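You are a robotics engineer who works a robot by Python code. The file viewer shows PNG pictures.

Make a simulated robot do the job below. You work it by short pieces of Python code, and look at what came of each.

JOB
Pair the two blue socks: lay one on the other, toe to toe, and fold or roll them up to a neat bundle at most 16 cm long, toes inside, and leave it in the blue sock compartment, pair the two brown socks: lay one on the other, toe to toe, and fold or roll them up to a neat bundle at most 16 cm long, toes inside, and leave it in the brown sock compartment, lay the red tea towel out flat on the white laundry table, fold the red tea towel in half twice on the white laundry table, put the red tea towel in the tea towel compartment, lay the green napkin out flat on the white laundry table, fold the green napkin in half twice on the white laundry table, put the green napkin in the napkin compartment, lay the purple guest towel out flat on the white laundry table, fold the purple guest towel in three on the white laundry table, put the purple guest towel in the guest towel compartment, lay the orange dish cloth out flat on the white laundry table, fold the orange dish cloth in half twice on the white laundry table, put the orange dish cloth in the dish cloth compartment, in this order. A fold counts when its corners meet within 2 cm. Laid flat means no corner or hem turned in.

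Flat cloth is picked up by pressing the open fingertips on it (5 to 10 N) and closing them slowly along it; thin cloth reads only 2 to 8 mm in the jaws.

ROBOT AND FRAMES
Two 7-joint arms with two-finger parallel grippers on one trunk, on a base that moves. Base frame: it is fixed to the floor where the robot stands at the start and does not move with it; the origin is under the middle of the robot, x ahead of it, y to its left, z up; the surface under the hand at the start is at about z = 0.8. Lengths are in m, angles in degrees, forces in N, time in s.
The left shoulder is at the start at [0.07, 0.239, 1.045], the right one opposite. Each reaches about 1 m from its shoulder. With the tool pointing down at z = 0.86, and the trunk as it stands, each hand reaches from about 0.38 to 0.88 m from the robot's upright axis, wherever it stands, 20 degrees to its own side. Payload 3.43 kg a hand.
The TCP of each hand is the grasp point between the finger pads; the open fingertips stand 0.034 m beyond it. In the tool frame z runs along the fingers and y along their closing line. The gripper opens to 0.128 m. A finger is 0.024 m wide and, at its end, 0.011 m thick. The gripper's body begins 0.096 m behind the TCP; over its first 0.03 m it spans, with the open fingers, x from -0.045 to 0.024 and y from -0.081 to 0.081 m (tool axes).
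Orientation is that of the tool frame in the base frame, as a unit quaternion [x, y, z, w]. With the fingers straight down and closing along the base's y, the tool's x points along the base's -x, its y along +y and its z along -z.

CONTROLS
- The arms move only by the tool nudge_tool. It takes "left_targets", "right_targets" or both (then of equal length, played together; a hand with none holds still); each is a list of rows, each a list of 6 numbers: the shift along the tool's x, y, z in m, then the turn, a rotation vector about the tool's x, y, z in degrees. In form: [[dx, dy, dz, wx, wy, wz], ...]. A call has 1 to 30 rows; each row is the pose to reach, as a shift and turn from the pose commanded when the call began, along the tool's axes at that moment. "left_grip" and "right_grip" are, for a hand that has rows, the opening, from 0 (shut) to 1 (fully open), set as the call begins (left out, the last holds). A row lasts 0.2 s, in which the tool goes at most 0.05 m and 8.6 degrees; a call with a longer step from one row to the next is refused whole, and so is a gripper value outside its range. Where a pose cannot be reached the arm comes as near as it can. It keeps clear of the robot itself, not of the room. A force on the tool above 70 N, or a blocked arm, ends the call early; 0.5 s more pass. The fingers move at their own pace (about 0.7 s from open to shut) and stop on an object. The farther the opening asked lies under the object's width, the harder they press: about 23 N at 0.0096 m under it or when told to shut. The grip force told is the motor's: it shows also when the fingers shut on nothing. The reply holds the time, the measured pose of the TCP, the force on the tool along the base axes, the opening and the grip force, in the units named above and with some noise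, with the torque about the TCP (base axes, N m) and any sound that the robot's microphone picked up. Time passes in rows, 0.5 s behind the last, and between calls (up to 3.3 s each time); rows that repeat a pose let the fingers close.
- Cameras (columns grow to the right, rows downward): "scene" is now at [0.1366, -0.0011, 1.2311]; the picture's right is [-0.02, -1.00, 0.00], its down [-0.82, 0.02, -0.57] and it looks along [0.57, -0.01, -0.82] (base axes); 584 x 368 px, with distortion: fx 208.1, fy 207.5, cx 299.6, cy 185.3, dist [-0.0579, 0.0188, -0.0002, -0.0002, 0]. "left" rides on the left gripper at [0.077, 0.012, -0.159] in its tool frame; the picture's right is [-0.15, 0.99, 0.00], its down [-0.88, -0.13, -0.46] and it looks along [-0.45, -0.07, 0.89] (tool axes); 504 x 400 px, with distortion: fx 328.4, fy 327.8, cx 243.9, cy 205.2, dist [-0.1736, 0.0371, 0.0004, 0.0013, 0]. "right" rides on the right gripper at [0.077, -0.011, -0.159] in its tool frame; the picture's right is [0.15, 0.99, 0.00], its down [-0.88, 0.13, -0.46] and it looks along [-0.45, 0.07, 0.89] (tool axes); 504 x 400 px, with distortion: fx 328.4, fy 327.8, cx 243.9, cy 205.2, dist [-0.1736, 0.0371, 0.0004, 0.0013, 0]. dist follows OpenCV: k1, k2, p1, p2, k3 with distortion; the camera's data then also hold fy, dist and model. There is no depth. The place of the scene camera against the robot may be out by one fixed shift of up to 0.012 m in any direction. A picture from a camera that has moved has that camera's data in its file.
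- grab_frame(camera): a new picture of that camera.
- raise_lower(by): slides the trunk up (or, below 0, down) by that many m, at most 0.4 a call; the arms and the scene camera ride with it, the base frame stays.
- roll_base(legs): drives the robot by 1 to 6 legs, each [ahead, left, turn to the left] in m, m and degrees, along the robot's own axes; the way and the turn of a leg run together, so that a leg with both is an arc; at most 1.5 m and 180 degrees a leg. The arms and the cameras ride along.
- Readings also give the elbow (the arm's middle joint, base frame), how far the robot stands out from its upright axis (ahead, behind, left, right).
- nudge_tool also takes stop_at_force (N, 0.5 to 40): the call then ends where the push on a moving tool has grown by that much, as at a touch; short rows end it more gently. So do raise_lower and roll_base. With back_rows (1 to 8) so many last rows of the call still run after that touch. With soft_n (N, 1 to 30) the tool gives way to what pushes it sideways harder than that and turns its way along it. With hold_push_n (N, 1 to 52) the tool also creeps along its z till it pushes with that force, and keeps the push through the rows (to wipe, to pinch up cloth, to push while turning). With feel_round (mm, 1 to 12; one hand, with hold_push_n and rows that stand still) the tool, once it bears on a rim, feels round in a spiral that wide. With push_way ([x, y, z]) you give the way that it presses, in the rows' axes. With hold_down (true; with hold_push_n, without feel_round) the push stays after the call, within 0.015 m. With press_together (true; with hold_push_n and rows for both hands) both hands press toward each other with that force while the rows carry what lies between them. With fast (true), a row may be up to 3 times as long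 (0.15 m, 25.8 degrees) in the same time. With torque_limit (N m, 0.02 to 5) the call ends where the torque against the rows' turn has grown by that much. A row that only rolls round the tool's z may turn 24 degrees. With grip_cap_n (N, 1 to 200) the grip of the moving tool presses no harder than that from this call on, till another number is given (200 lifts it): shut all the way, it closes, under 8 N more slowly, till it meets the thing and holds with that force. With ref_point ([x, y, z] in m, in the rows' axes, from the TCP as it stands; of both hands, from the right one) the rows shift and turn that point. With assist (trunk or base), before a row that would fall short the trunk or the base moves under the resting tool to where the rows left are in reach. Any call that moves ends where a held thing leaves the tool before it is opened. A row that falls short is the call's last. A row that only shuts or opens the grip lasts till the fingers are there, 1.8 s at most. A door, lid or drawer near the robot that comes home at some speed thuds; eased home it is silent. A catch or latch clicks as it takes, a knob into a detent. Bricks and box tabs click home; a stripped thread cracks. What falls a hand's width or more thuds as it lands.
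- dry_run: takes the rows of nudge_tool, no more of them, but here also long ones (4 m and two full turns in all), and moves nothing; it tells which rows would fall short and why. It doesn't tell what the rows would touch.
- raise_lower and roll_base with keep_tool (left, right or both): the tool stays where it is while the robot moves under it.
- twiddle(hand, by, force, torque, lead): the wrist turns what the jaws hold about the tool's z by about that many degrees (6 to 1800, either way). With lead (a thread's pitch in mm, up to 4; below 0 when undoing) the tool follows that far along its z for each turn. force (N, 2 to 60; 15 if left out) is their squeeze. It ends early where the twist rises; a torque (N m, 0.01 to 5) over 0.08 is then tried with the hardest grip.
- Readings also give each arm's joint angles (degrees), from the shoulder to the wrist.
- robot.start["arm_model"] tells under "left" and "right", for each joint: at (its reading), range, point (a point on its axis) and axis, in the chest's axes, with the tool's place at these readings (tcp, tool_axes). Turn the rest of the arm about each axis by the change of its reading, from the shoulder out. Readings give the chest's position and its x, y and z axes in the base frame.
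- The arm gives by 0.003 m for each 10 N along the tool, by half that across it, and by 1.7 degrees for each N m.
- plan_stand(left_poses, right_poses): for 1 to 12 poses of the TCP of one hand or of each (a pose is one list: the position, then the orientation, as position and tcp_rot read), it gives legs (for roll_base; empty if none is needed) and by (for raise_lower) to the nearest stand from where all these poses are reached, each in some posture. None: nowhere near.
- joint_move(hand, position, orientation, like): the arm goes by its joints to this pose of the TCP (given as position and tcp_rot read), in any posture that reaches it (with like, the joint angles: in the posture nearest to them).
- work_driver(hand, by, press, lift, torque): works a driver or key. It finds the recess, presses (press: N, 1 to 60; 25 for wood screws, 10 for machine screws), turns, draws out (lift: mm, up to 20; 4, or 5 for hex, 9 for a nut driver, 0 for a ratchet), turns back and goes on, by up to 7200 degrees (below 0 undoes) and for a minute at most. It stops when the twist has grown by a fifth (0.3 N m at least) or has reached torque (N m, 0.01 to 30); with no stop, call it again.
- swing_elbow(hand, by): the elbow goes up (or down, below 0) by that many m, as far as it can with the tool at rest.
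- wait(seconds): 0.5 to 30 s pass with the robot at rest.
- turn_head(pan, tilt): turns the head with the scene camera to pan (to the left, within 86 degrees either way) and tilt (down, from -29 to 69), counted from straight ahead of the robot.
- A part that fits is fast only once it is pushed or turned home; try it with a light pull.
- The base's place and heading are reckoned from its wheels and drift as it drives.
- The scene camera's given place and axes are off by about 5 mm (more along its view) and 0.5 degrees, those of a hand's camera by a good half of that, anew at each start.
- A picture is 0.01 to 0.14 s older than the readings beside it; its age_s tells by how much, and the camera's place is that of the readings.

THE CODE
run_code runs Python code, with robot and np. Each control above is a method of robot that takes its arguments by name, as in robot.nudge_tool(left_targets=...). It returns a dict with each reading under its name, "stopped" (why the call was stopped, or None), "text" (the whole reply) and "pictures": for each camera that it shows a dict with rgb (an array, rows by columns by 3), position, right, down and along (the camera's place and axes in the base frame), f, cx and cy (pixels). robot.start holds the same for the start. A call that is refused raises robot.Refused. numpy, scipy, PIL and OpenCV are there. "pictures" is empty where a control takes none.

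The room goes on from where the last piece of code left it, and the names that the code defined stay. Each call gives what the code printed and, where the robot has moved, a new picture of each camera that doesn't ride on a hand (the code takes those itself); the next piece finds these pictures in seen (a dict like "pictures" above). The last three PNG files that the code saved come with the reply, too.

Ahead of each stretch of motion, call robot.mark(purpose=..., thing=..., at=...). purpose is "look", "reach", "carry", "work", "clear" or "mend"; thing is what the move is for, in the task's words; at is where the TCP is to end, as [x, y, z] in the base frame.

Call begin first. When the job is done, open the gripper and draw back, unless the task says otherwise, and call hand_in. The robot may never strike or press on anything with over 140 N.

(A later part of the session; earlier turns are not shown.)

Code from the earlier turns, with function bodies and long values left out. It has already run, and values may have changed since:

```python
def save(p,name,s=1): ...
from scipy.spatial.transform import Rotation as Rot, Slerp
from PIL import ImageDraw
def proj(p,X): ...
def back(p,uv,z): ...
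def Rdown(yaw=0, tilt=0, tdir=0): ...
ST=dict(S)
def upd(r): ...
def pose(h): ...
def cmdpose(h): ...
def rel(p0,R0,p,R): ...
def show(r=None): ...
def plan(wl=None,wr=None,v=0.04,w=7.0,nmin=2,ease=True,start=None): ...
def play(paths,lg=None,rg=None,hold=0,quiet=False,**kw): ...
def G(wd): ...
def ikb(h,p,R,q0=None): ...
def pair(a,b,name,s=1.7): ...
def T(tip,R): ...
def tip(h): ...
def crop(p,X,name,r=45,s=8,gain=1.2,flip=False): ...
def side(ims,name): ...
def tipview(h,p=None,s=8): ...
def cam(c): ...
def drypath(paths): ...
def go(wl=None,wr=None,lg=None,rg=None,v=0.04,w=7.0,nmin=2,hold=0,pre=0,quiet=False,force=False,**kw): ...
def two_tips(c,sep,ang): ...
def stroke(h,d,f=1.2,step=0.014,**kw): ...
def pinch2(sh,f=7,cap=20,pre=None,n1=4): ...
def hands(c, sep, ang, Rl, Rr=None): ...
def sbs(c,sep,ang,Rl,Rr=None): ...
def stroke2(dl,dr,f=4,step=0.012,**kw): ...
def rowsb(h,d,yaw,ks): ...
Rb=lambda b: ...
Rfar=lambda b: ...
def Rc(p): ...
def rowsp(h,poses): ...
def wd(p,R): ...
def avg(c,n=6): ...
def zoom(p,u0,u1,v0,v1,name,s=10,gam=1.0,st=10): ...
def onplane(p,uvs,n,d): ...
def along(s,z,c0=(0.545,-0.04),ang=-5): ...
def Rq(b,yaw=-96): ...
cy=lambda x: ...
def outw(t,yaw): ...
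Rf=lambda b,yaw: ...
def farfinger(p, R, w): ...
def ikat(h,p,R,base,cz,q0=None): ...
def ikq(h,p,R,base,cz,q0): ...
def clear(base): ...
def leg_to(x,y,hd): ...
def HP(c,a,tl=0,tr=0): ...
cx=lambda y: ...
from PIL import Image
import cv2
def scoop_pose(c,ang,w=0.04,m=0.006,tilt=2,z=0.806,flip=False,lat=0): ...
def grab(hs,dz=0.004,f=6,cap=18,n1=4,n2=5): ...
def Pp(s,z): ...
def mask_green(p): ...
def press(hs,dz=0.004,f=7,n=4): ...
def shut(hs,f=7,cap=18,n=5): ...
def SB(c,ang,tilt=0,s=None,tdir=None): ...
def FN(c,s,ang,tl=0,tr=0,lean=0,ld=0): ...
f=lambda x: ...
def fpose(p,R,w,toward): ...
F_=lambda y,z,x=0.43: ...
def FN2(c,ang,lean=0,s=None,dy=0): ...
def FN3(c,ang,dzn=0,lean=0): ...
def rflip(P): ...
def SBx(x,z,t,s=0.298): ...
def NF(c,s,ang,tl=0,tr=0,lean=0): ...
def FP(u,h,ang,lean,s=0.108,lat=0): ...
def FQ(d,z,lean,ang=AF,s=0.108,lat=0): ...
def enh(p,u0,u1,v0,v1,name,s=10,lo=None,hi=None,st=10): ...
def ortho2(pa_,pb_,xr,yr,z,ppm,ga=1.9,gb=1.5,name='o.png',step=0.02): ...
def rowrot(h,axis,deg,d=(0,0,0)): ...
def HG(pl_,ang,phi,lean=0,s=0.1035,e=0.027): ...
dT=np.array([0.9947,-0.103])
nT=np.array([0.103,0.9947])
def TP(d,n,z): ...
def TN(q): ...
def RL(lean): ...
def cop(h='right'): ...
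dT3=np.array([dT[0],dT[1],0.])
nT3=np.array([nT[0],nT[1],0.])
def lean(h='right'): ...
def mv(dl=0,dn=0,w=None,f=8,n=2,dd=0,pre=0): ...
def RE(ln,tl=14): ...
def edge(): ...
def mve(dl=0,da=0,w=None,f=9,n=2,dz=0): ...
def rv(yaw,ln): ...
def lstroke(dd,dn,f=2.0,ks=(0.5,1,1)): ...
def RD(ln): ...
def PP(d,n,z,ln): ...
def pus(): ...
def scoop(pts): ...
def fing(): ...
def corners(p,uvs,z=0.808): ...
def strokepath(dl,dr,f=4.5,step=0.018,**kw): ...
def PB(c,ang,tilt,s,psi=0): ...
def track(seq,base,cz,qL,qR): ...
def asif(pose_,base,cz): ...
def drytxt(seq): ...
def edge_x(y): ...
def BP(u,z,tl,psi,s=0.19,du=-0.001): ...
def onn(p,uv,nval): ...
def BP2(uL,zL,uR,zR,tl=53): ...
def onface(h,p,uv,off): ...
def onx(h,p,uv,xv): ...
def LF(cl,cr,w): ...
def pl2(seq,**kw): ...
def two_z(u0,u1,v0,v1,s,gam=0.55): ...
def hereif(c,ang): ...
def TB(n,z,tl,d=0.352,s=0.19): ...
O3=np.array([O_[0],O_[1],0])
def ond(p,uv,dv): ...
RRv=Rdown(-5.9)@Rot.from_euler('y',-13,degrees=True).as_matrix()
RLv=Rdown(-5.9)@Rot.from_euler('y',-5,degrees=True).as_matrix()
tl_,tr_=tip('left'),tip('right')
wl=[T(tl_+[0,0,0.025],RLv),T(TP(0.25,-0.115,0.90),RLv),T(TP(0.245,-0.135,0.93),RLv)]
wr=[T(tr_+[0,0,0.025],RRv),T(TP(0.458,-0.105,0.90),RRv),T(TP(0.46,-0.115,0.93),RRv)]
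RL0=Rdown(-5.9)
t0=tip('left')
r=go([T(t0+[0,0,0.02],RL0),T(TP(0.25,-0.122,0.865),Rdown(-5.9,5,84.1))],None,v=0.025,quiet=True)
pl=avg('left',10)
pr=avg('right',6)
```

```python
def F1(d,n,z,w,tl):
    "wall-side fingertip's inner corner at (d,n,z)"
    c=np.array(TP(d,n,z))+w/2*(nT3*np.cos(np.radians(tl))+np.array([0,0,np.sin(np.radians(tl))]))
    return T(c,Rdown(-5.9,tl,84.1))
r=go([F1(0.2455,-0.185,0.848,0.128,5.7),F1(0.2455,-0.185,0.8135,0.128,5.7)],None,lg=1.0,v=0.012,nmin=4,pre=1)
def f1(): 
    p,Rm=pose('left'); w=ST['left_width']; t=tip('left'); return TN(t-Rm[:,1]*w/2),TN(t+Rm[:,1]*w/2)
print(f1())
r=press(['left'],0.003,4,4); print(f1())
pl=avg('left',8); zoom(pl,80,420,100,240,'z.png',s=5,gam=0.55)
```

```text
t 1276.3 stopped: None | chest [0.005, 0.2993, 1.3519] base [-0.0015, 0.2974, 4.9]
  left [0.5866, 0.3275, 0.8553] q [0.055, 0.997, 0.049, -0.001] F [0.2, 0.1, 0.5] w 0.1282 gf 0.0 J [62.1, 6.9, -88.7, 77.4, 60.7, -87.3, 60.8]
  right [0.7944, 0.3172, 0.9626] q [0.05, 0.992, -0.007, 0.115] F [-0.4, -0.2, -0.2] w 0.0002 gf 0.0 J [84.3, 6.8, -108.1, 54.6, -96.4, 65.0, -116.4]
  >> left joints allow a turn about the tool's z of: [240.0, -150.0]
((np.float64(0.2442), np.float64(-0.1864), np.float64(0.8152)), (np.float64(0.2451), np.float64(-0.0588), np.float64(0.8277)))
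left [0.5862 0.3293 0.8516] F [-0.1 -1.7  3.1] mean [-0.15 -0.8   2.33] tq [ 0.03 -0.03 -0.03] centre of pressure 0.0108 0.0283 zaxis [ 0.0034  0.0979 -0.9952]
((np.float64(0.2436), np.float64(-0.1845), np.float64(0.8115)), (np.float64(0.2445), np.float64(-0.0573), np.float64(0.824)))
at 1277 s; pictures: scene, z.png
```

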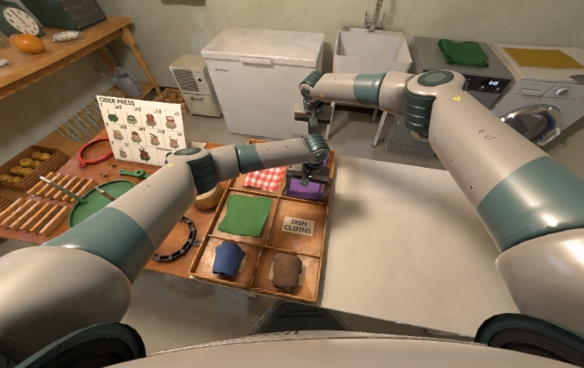

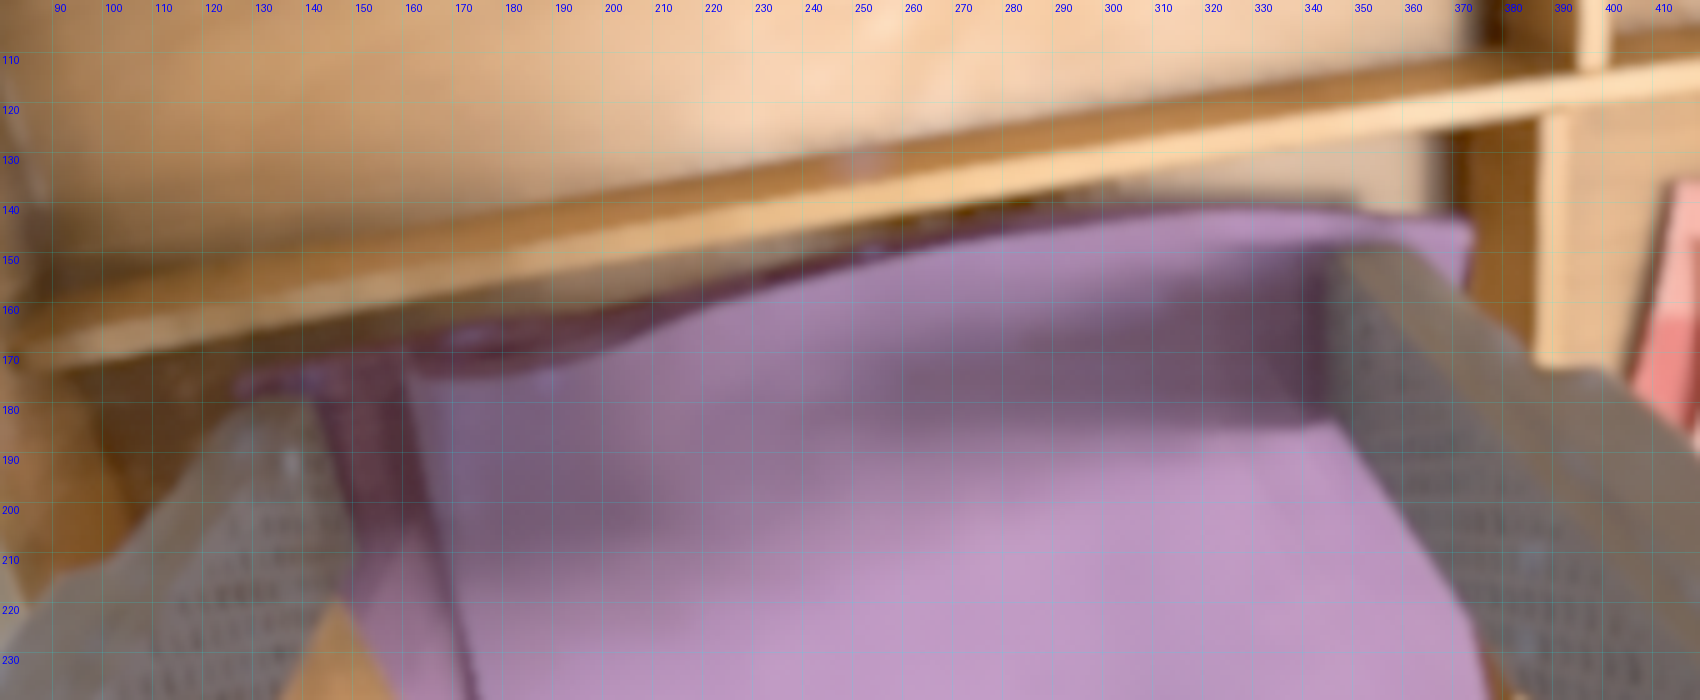

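```python
def rotabout(h,pt,deg,shift=np.zeros(3)):
    p0,R0=cmdpose(h); Q=Rot.from_rotvec(dT3*np.radians(deg)).as_matrix(); p=pt+Q@(p0-pt)+shift; return rel(p0,R0,p,Q@R0)
pt=np.array(TP(0.2445,-0.186,0.810))
print((Rot.from_rotvec(dT3*np.radians(-1)).as_matrix()@nT3)[2])
row=rotabout('left',pt,-0.5,-nT3*0.001)
r=upd(robot.nudge_tool(left_targets=[row]*3,left_grip=G(0.119),hold_push_n=4,grip_cap_n=20)); show(r); print(f1(),r['left_torque'])
pl=avg('left',6); zoom(pl,80,420,100,240,'z.png',s=5,gam=0.55)
row=rotabout('left',pt,-0.6,-nT3*0.001)
r=upd(robot.nudge_tool(left_targets=[row]*3,left_grip=G(0.111),hold_push_n=4,grip_cap_n=20)); show(r); print(f1(),r['left_torque'])
pl=avg('left',8); zoom(pl,80,420,100,240,'z2.png',s=5,gam=0.55)
```

```text
-0.017453053714172745
t 1278.1 stopped: None | chest [0.0047, 0.2994, 1.3519] base [-0.0015, 0.2974, 4.9]
  left [0.5864, 0.3295, 0.8501] q [0.055, 0.998, 0.043, -0.002] F [-0.6, 0.2, 1.0] w 0.117 gf 0.0 J [61.5, 7.3, -88.4, 77.3, 60.5, -86.2, 60.2]
  right [0.7942, 0.3173, 0.9626] q [0.05, 0.992, -0.007, 0.115] F [0.6, 0.5, 0.2] w 0.0002 gf 0.0 J [84.2, 6.8, -108.1, 54.6, -96.4, 65.0, -116.4]
  >> left joints allow a turn about the tool's z of: [240.0, -150.0]
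((np.float64(0.2438), np.float64(-0.1794), np.float64(0.8112)), (np.float64(0.2446), np.float64(-0.0628), np.float64(0.8212))) [0.01, -0.01, -0.03]
t 1278.9 stopped: None | chest [0.0046, 0.2996, 1.3519] base [-0.0015, 0.2974, 4.9]
  left [0.5851, 0.3294, 0.8484] q [0.055, 0.998, 0.042, -0.002] F [0.5, 0.0, 4.0] w 0.1107 gf 0.1 J [61.4, 7.3, -88.4, 77.2, 60.4, -86.1, 60.2]
  right [0.7943, 0.3173, 0.9627] q [0.05, 0.992, -0.007, 0.115] F [-0.3, 0.0, -0.2] w 0.0002 gf 0.0 J [84.2, 6.8, -108.1, 54.5, -96.4, 65.0, -116.4]
  >> left joints allow a turn about the tool's z of: [240.0, -150.0]
((np.float64(0.2425), np.float64(-0.1765), np.float64(0.8099)), (np.float64(0.2433), np.float64(-0.0662), np.float64(0.8191))) [-0.02, -0.02, -0.03]
at 1279 s; pictures: scene, z.png, z2.png
```

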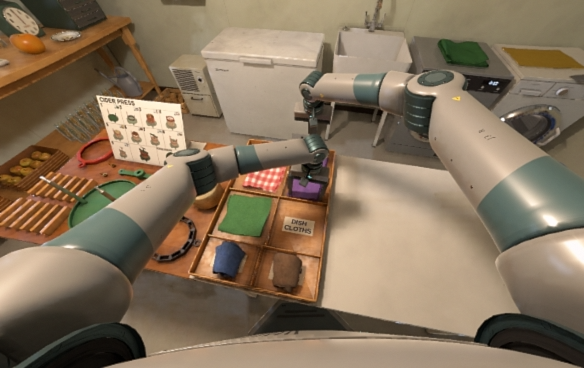

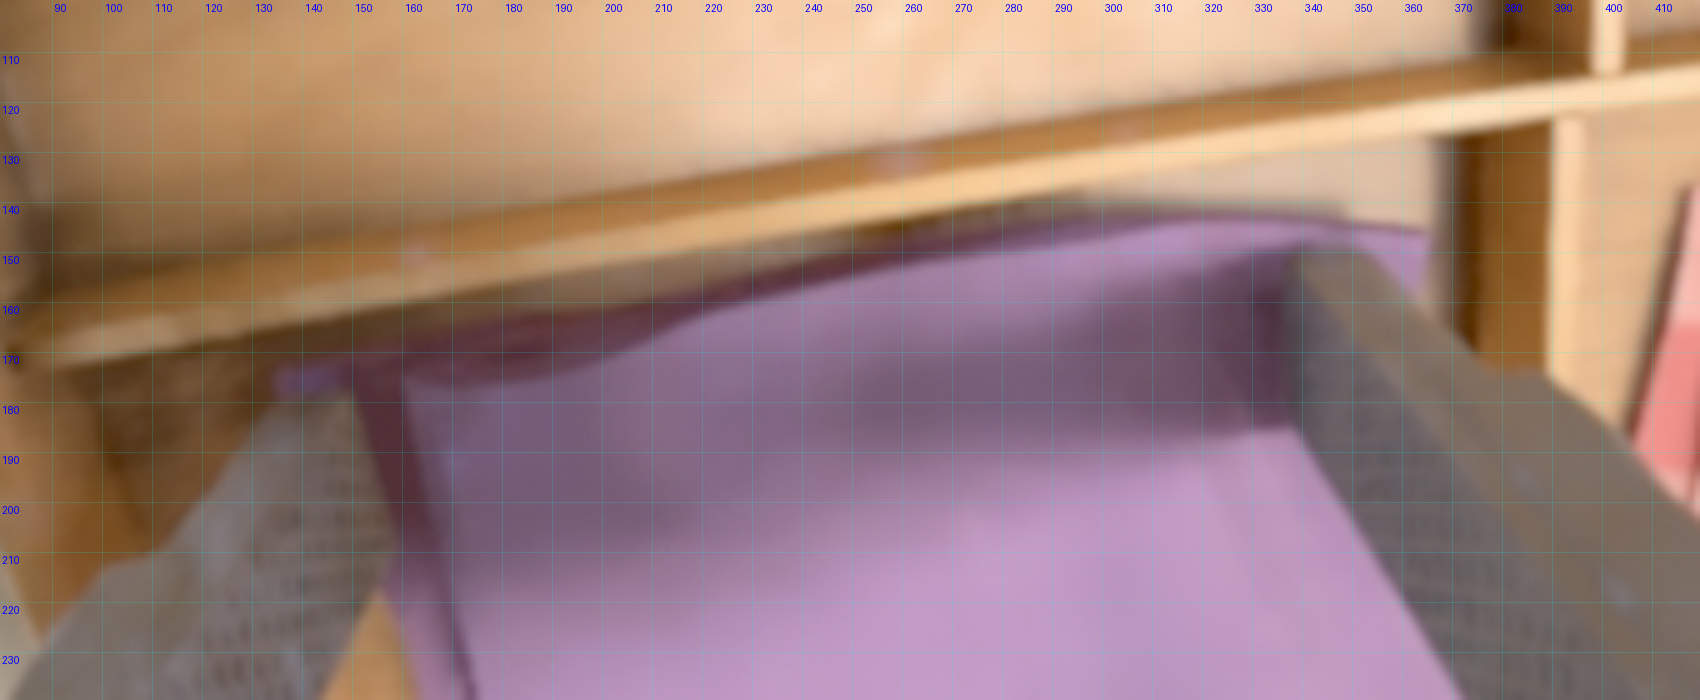

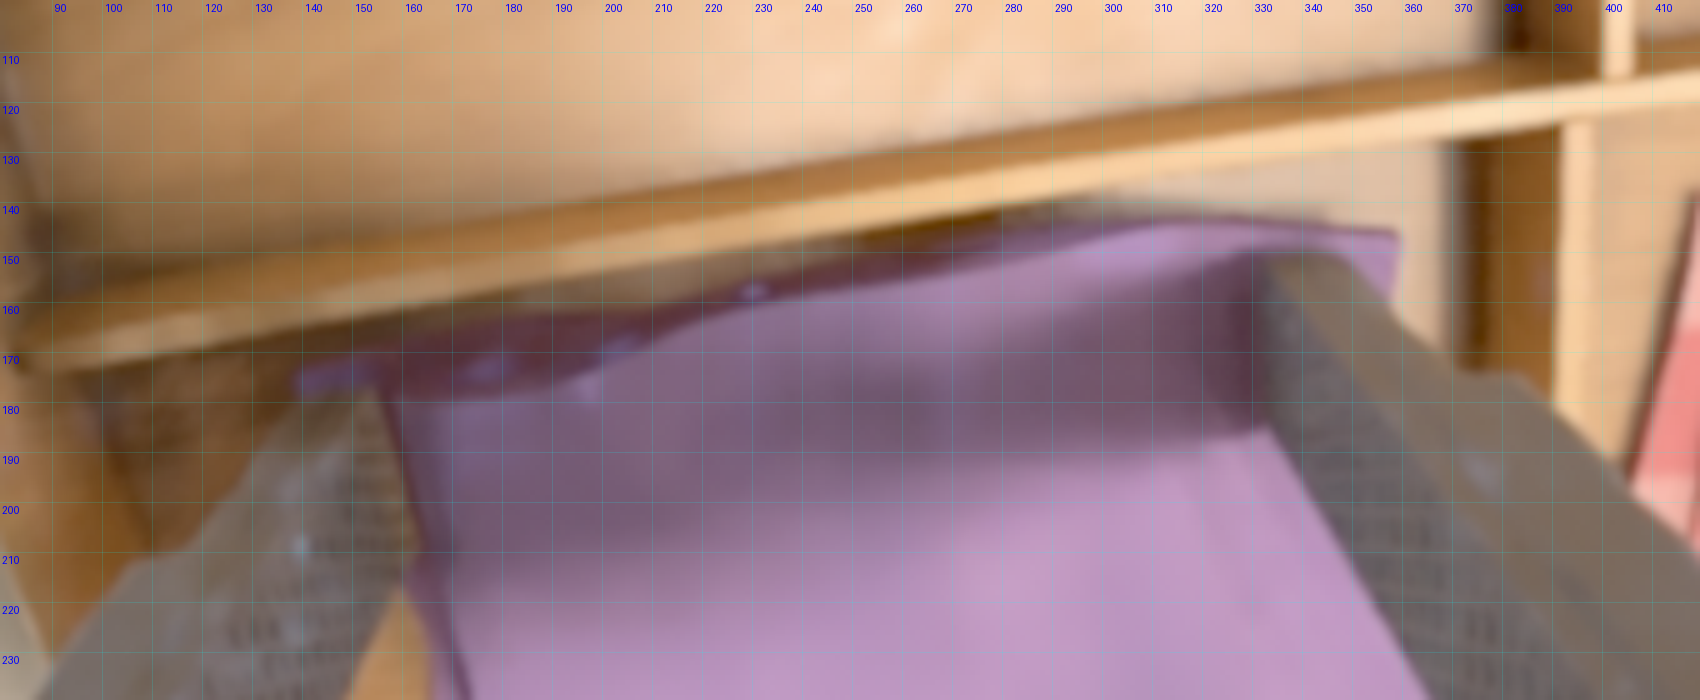

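```python
robot.mark(purpose='clear',thing='purple guest towel',at=[0.587,0.33,0.90])
t0=tip('left'); Rl=cmdpose('left')[1]
r=go([T(t0+[0,0,0.015],Rl),T(TP(0.25,-0.121,0.865),Rdown(-5.9,5,84.1))],None,v=0.02,quiet=True)
pl=avg('left',10); pr=avg('right',6); pair(pl,pr,'p.png')
zoom(pl,110,390,70,200,'z.png',s=6,gam=0.55)
print(TN(tip('left')))
```

```text
(np.float64(0.2518), np.float64(-0.1219), np.float64(0.8644))
at 1280 s; pictures: scene, p.png, z.png
```

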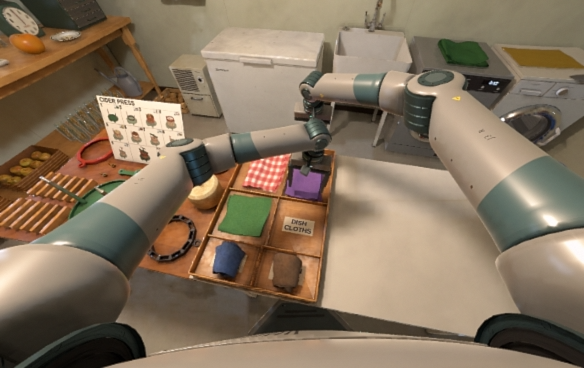

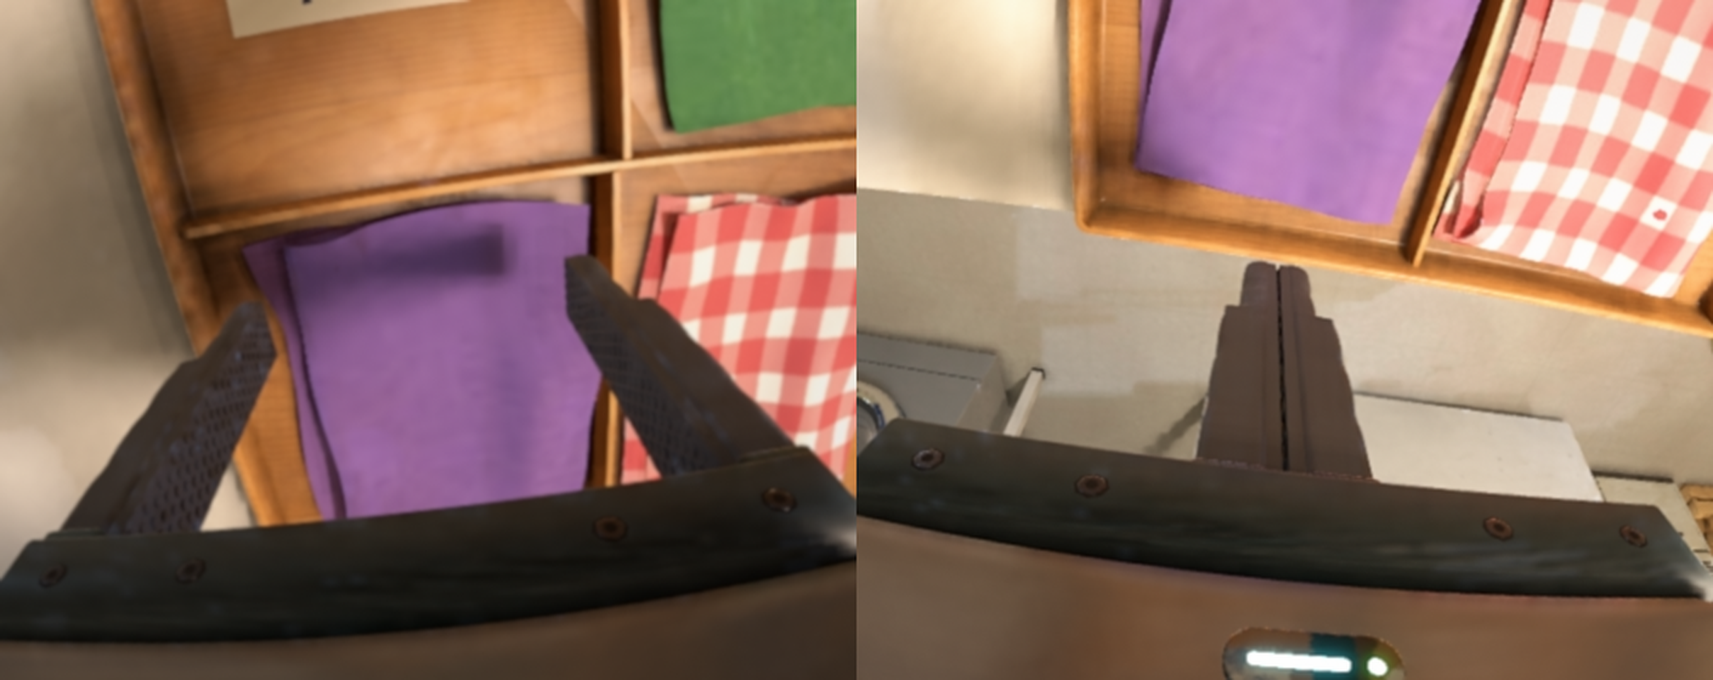

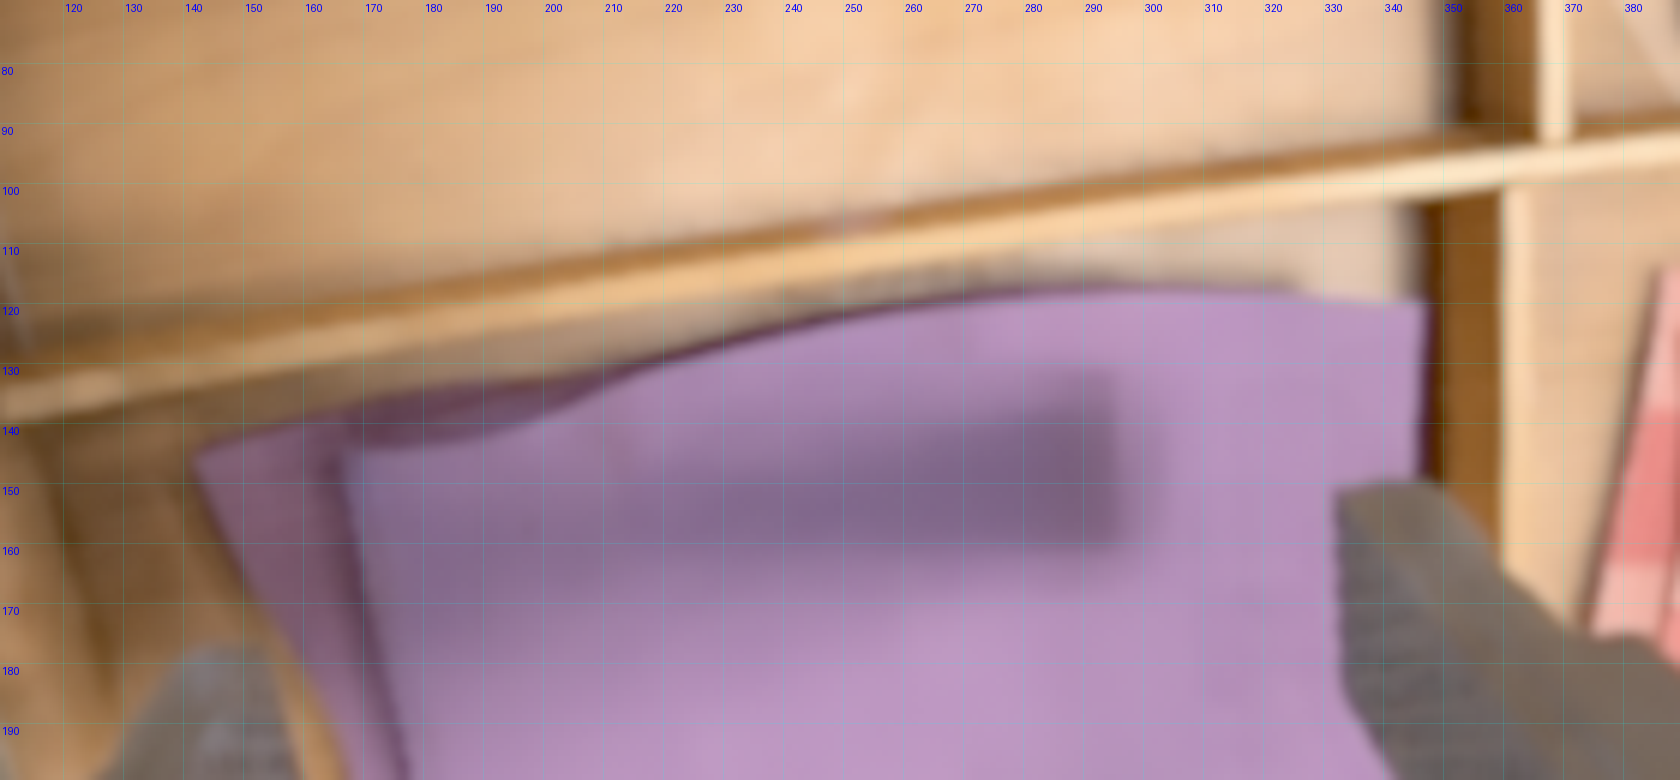

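```python
robot.mark(purpose='mend',thing='purple guest towel: roll the lower crease flat',at=[0.663,0.39,0.86])
RLd=Rdown(-95.9)
wr=[T((0.74,0.20,0.975),Rdown(-25)),T((0.60,0.06,0.99),Rdown(-60)),T((0.52,0.0,0.99),Rdown(-80))]
wl=[T(TP(0.255,-0.115,0.885),Rdown(-15,2,84.1)),T(TP(0.285,-0.085,0.89),Rdown(-60)),T(TP(0.316,-0.058,0.868),RLd)]
pa=plan(wl,wr,0.04,7); print(drypath(pa),len(pa['left']))
def hullpts(p,R):
    P=[[x,y,z] for x in(-0.045,0.024) for y in(-0.081,0.081) for z in(-0.096,-0.13)]+[[0.095,0,-0.16],[0.077,0,-0.18],[0,0,-0.24],[0,0,-0.18]]
    return p+np.array(P)@R.T
print([round(float(np.min(np.linalg.norm(hullpts(*a)[:,None]-hullpts(*b)[None],axis=2))),3) for a,b in zip(pa['left'],pa['right'])])
```

```text
True 16
[0.077, 0.075, 0.089, 0.108, 0.122, 0.137, 0.141, 0.151, 0.167, 0.188, 0.211, 0.233, 0.256, 0.28, 0.299, 0.309]
at 1280 s; pictures: scene
```

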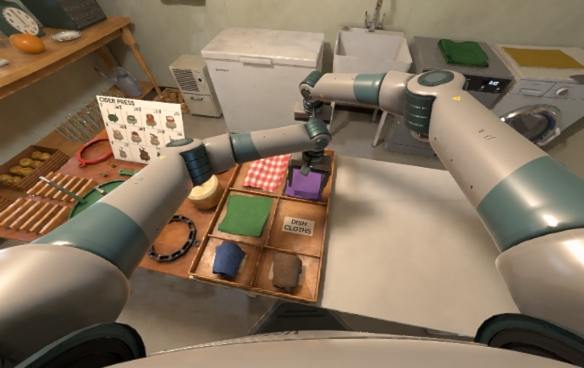

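```python
r=play(pa,lg=1.0,rg=G(0.03),grip_cap_n=20)
pl=avg('left',10); ps=avg('scene',8); save(pl,'p.png',3)
print(TN(tip('left')),TN(pl['position']))
def orthoT(p,name,dr,nr,z,ppm=4000,gain=1.3,step=0.02):
    dd=np.arange(dr[1],dr[0],-1/ppm); nn=np.arange(nr[1],nr[0],-1/ppm); D,N=np.meshgrid(dd,nn,indexing='ij')
    X=O3+D[...,None]*dT3+N[...,None]*nT3; X[...,2]=z; uv=proj(p,X.reshape(-1,3)).reshape(D.shape+(2,)).astype(np.float32)
    a=cv2.remap(np.asarray(p['rgb'],np.float32),uv[...,0],uv[...,1],cv2.INTER_CUBIC); im=Image.fromarray(np.clip(a*gain,0,255).astype(np.uint8)); d_=ImageDraw.Draw(im,'RGBA')
    for x in np.arange(np.ceil(dr[0]/step)*step,dr[1],step): y=(dr[1]-x)*ppm; d_.line([(0,y),(im.width,y)],fill=(0,255,255,60)); d_.text((2,y+1),'%.2f'%x,fill=(255,255,0,255))
    for x in np.arange(np.ceil(nr[0]/step)*step,nr[1],step): y=(nr[1]-x)*ppm; d_.line([(y,0),(y,im.height)],fill=(0,255,255,60)); d_.text((y+2,2),'%.2f'%x,fill=(255,255,0,255))
    if name: im.save(name)
    return im
orthoT(pl,'o.png',(0.2,0.51),(-0.23,0.0),0.82,3600,1.4)
```

```text
t 1284.7 stopped: None | chest [0.0044, 0.297, 1.3584] base [-0.0015, 0.2974, 4.9]
  left [0.6629, 0.3873, 0.9038] q [0.742, 0.67, 0.002, 0.001] F [0.3, 0.3, 0.0] w 0.1278 gf 0.0 J [70.3, 11.9, -90.7, 69.8, 73.0, -78.8, -41.5]
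  right [0.5207, -0.0007, 1.0225] q [0.642, 0.767, 0.002, 0.0] F [0.0, 0.6, -1.0] w 0.0302 gf 0.1 J [92.3, 62.9, -109.6, 121.1, -98.7, 74.2, -35.5]
  >> left joints allow a turn about the tool's z of: [130.0, -250.0] / right joints allow a turn about the tool's z of: [210.0, -130.0]
(np.float64(0.3148), np.float64(-0.0586), np.float64(0.8698)) (np.float64(0.3272), np.float64(0.0189), np.float64(1.0623))
at 1285 s; pictures: scene, p.png, o.png
```

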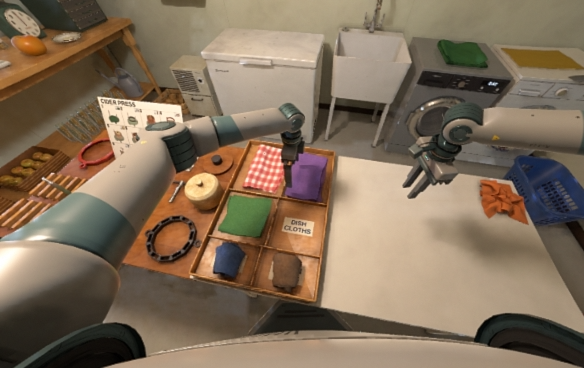

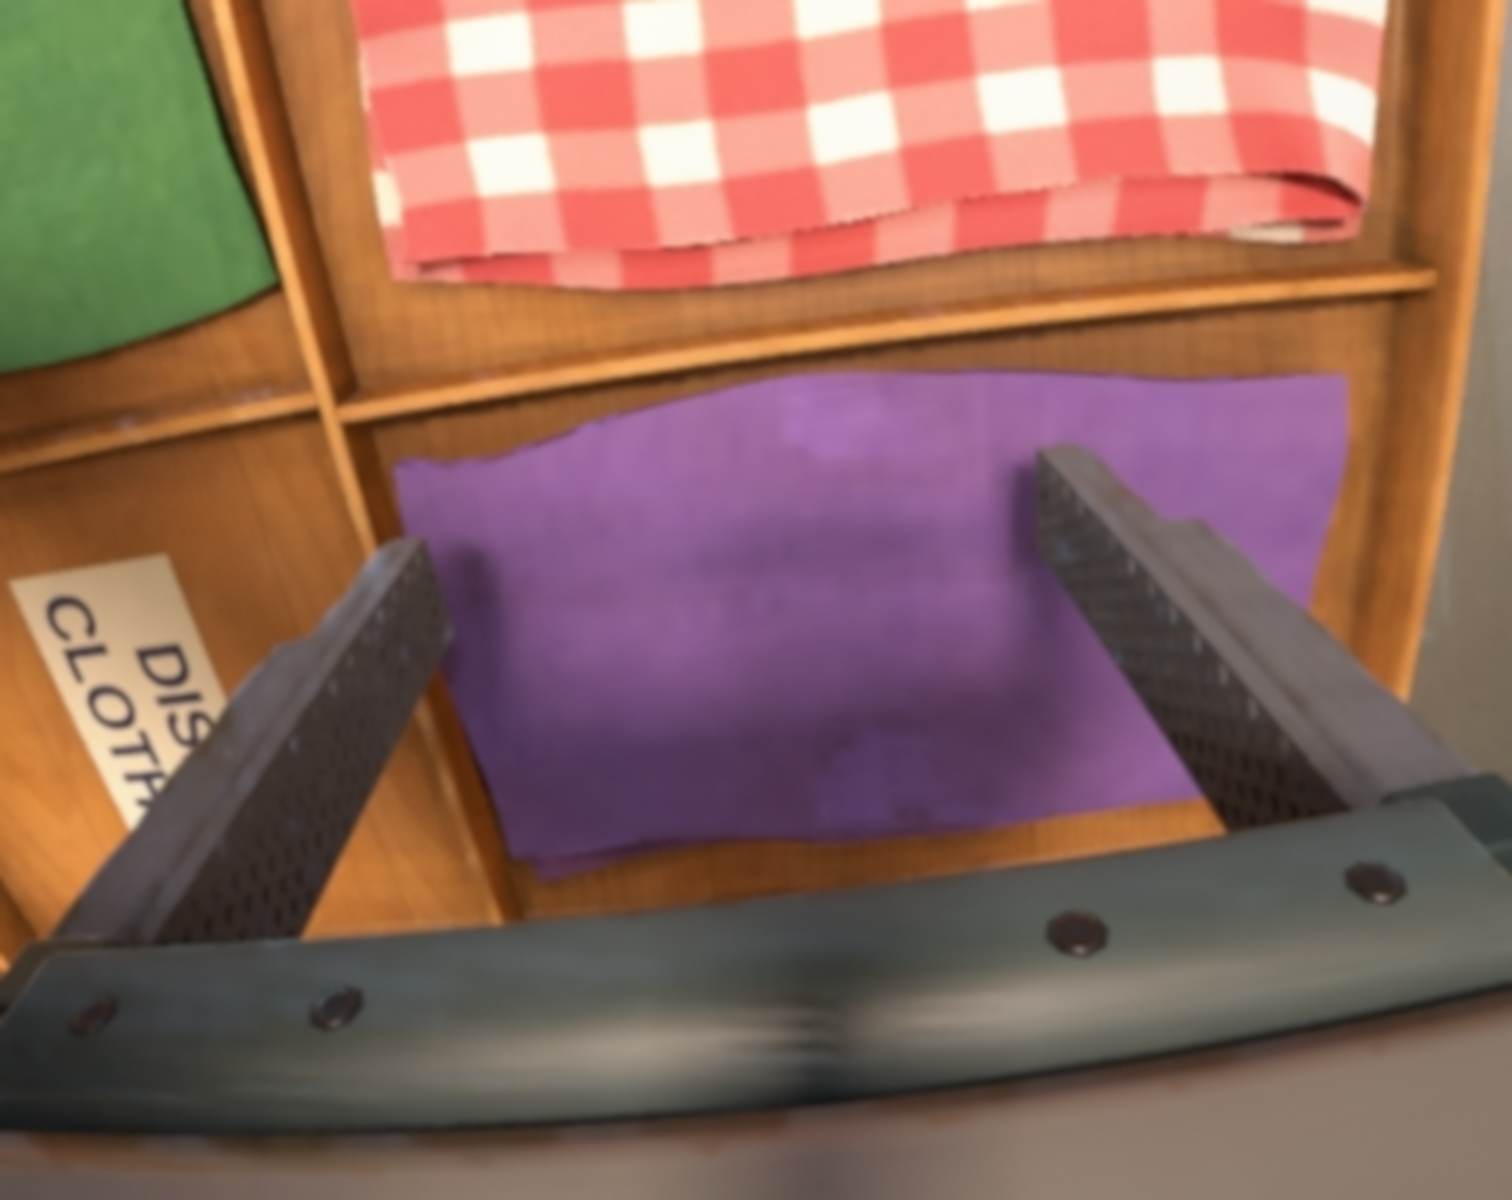

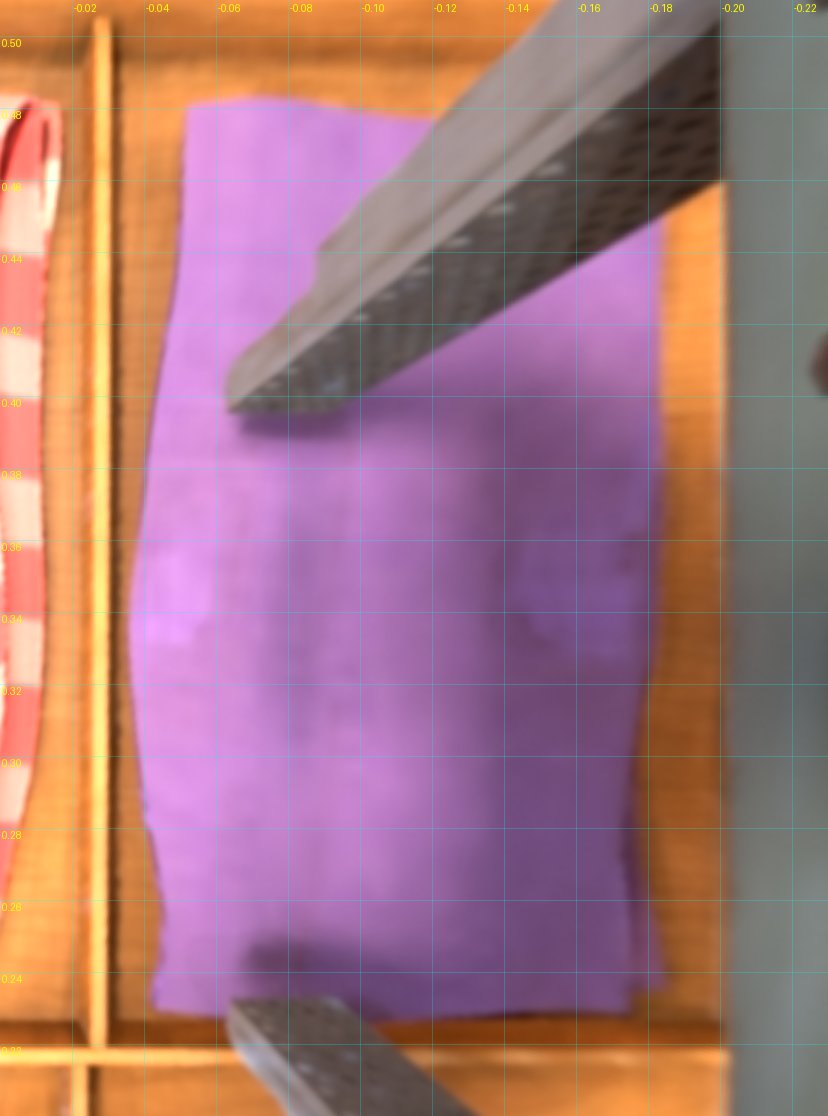

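```python
import time, inspect
print(TN(tip('left')), pose('left'), pose('right'))
```

```text
(np.float64(0.3148), np.float64(-0.0586), np.float64(0.8698)) (array([0.6629, 0.3873, 0.9038]), array([[ 0.1017,  0.9948,  0.0043],
       [ 0.9948, -0.1017,  0.0012],
       [ 0.0016,  0.0042, -1.    ]])) (array([ 0.5207, -0.0007,  1.0225]), array([[-0.176 ,  0.9844,  0.0026],
       [ 0.9844,  0.176 ,  0.0031],
       [ 0.0026,  0.0031, -1.    ]]))
at 1285 s; pictures: none, as the robot has not moved
```

```python
pl=avg('left',5); ps=avg('scene',4)
save(pl,'a.png',2); save(ps,'b.png',2)
orthoT(pl,'c.png',(0.2,0.52),(-0.23,0.0),0.815,ppm=3000)
```

```text
at 1285 s; pictures: a.png, b.png, c.png
```

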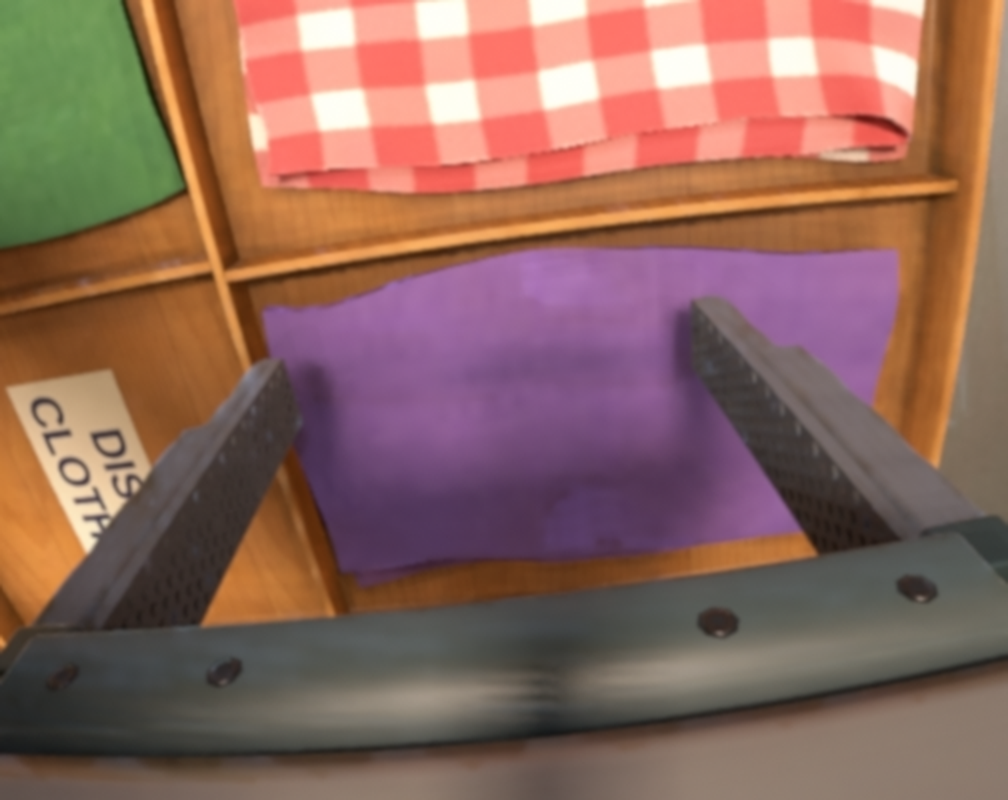

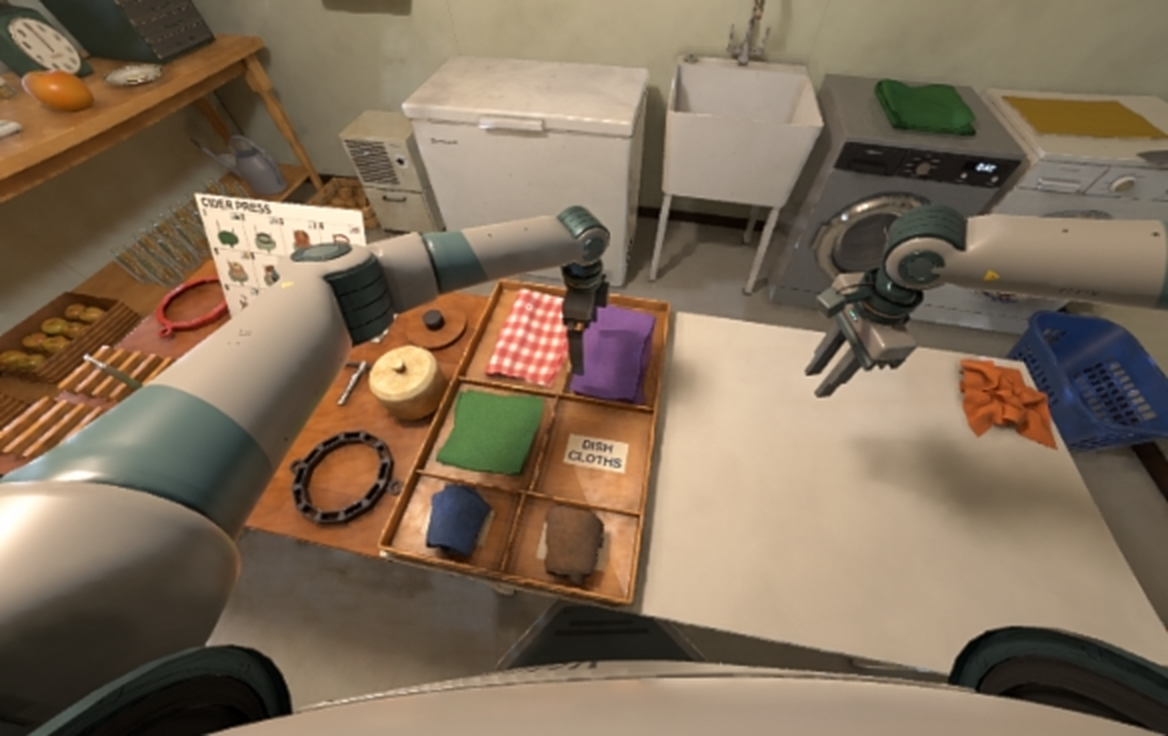

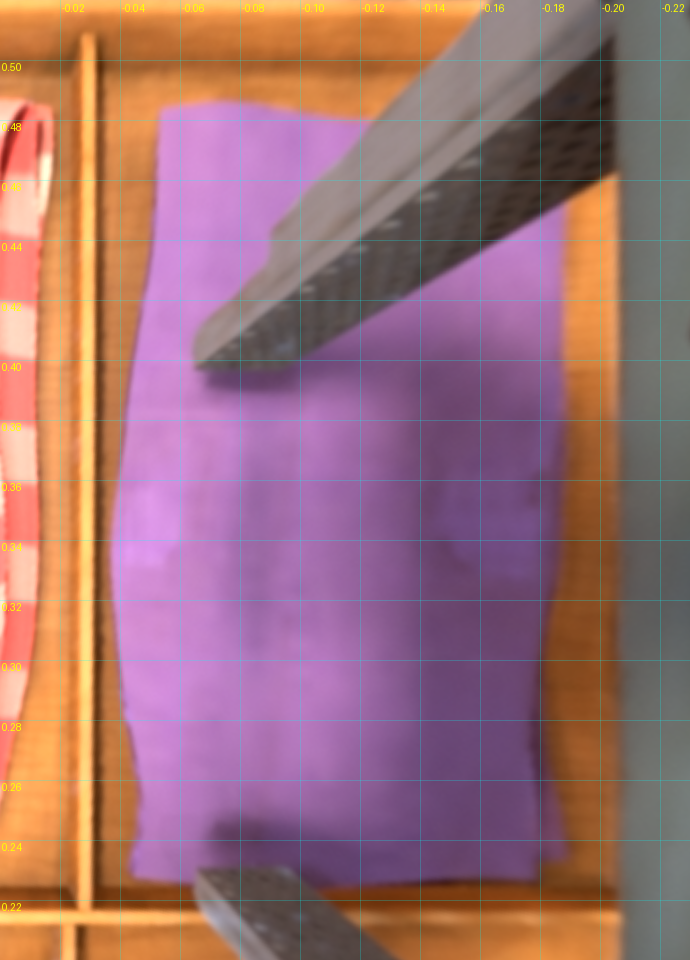

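```python
R=cmdpose('left')[1]
robot.mark(purpose='mend',thing='purple guest towel',at=list(T(TP(0.315,-0.068,0.82),R)[0]))
go(wl=[T(TP(0.315,-0.057,0.845),R),T(TP(0.315,-0.057,0.829),R)],v=0.02)
press(['left'],dz=0.002,f=4.5,n=4)
print(TN(tip('left')))
p1=avg('left',3)
stroke('left',-nT*0.012,f=5,step=0.003)
print(TN(tip('left')))
p2=avg('left',3)
save(p1,'a.png',2); save(p2,'b.png',2)
```

```text
t 1286.0 stopped: None | chest [0.0044, 0.297, 1.3584] base [-0.0015, 0.2974, 4.9]
  left [0.6635, 0.3899, 0.8624] q [0.742, 0.67, 0.002, 0.001] F [0.4, 0.5, 0.6] w 0.1278 gf 0.0 J [67.3, 10.5, -91.2, 65.1, 71.3, -75.8, -43.9]
  right [0.5206, -0.0006, 1.0225] q [0.642, 0.767, 0.002, 0.0] F [0.6, 0.4, -0.5] w 0.0302 gf 0.0 J [92.3, 62.9, -109.6, 121.2, -98.7, 74.2, -35.5]
  >> left joints allow a turn about the tool's z of: [130.0, -250.0]
left [0.6639 0.3894 0.8538] F [-0.3 -0.6  1.4] mean [ 0.33 -0.49  0.63] tq [-0.04  0.08  0.02] centre of pressure -0.0499 -0.014 zaxis [ 0.0013 -0.0015 -1.    ]
(np.float64(0.3154), np.float64(-0.0565), np.float64(0.8198))
t 1288.9 stopped: None | chest [0.004, 0.297, 1.3584] base [-0.0015, 0.2974, 4.9]
  left [0.6624, 0.3783, 0.8516] q [0.742, 0.67, 0.001, -0.002] F [0.0, 1.1, 3.6] w 0.1277 gf 0.1 J [66.3, 8.7, -91.3, 62.9, 70.7, -75.3, -44.2]
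  right [0.5205, -0.0007, 1.0225] q [0.642, 0.767, 0.002, 0.0] F [-1.1, 0.1, 0.1] w 0.0302 gf 0.0 J [92.2, 62.9, -109.6, 121.1, -98.7, 74.2, -35.6]
  >> left joints allow a turn about the tool's z of: [130.0, -250.0]
(np.float64(0.315), np.float64(-0.0675), np.float64(0.8176))
at 1289 s; pictures: scene, a.png, b.png
```

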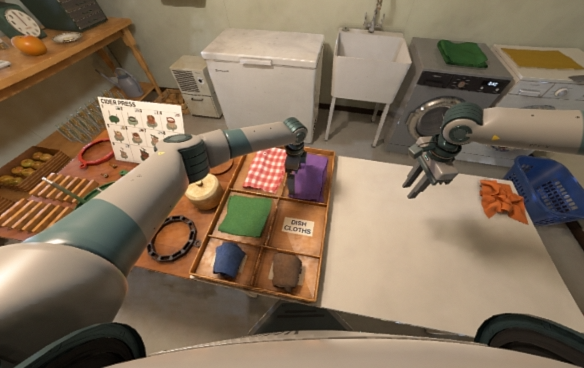

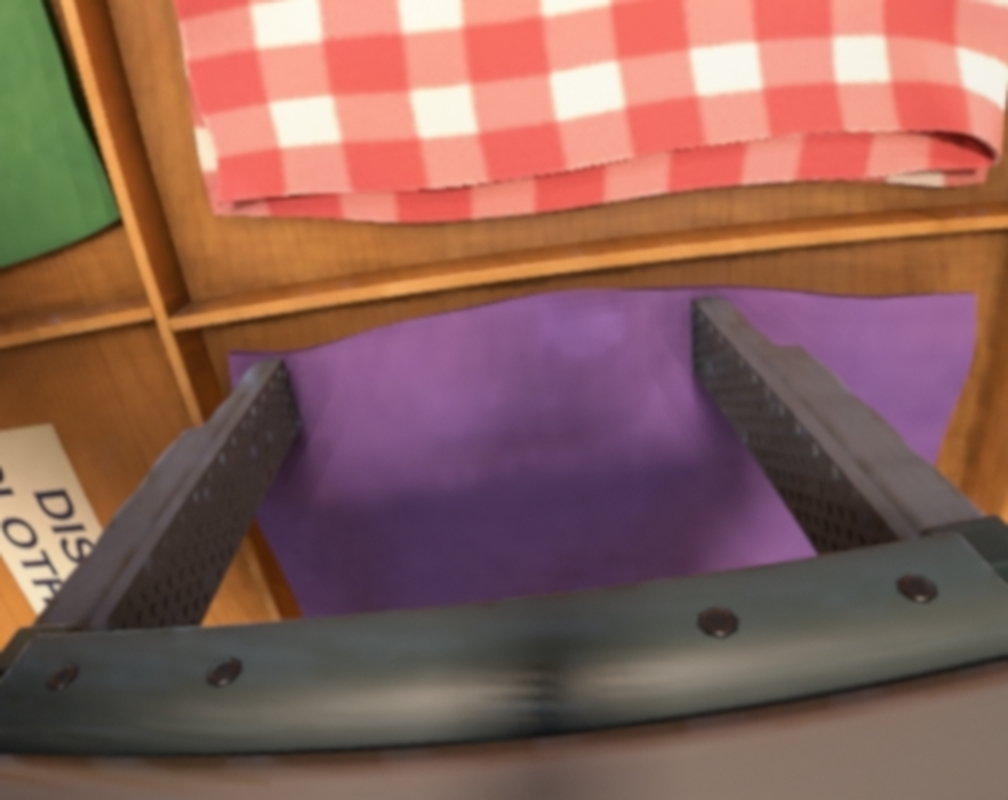

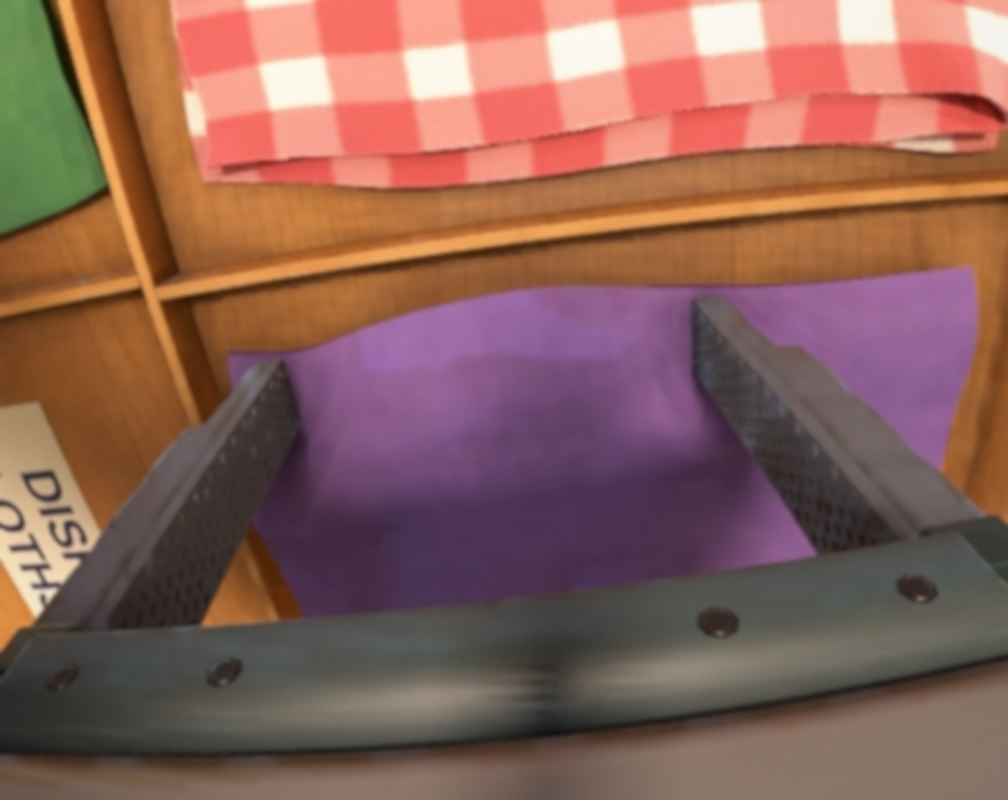

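```python
ps2=avg('scene',8)
zoom(ps,270,345,150,212,'a.png',s=12); zoom(ps2,270,345,150,212,'b.png',s=12)
```

```text
at 1289 s; pictures: a.png, b.png
```

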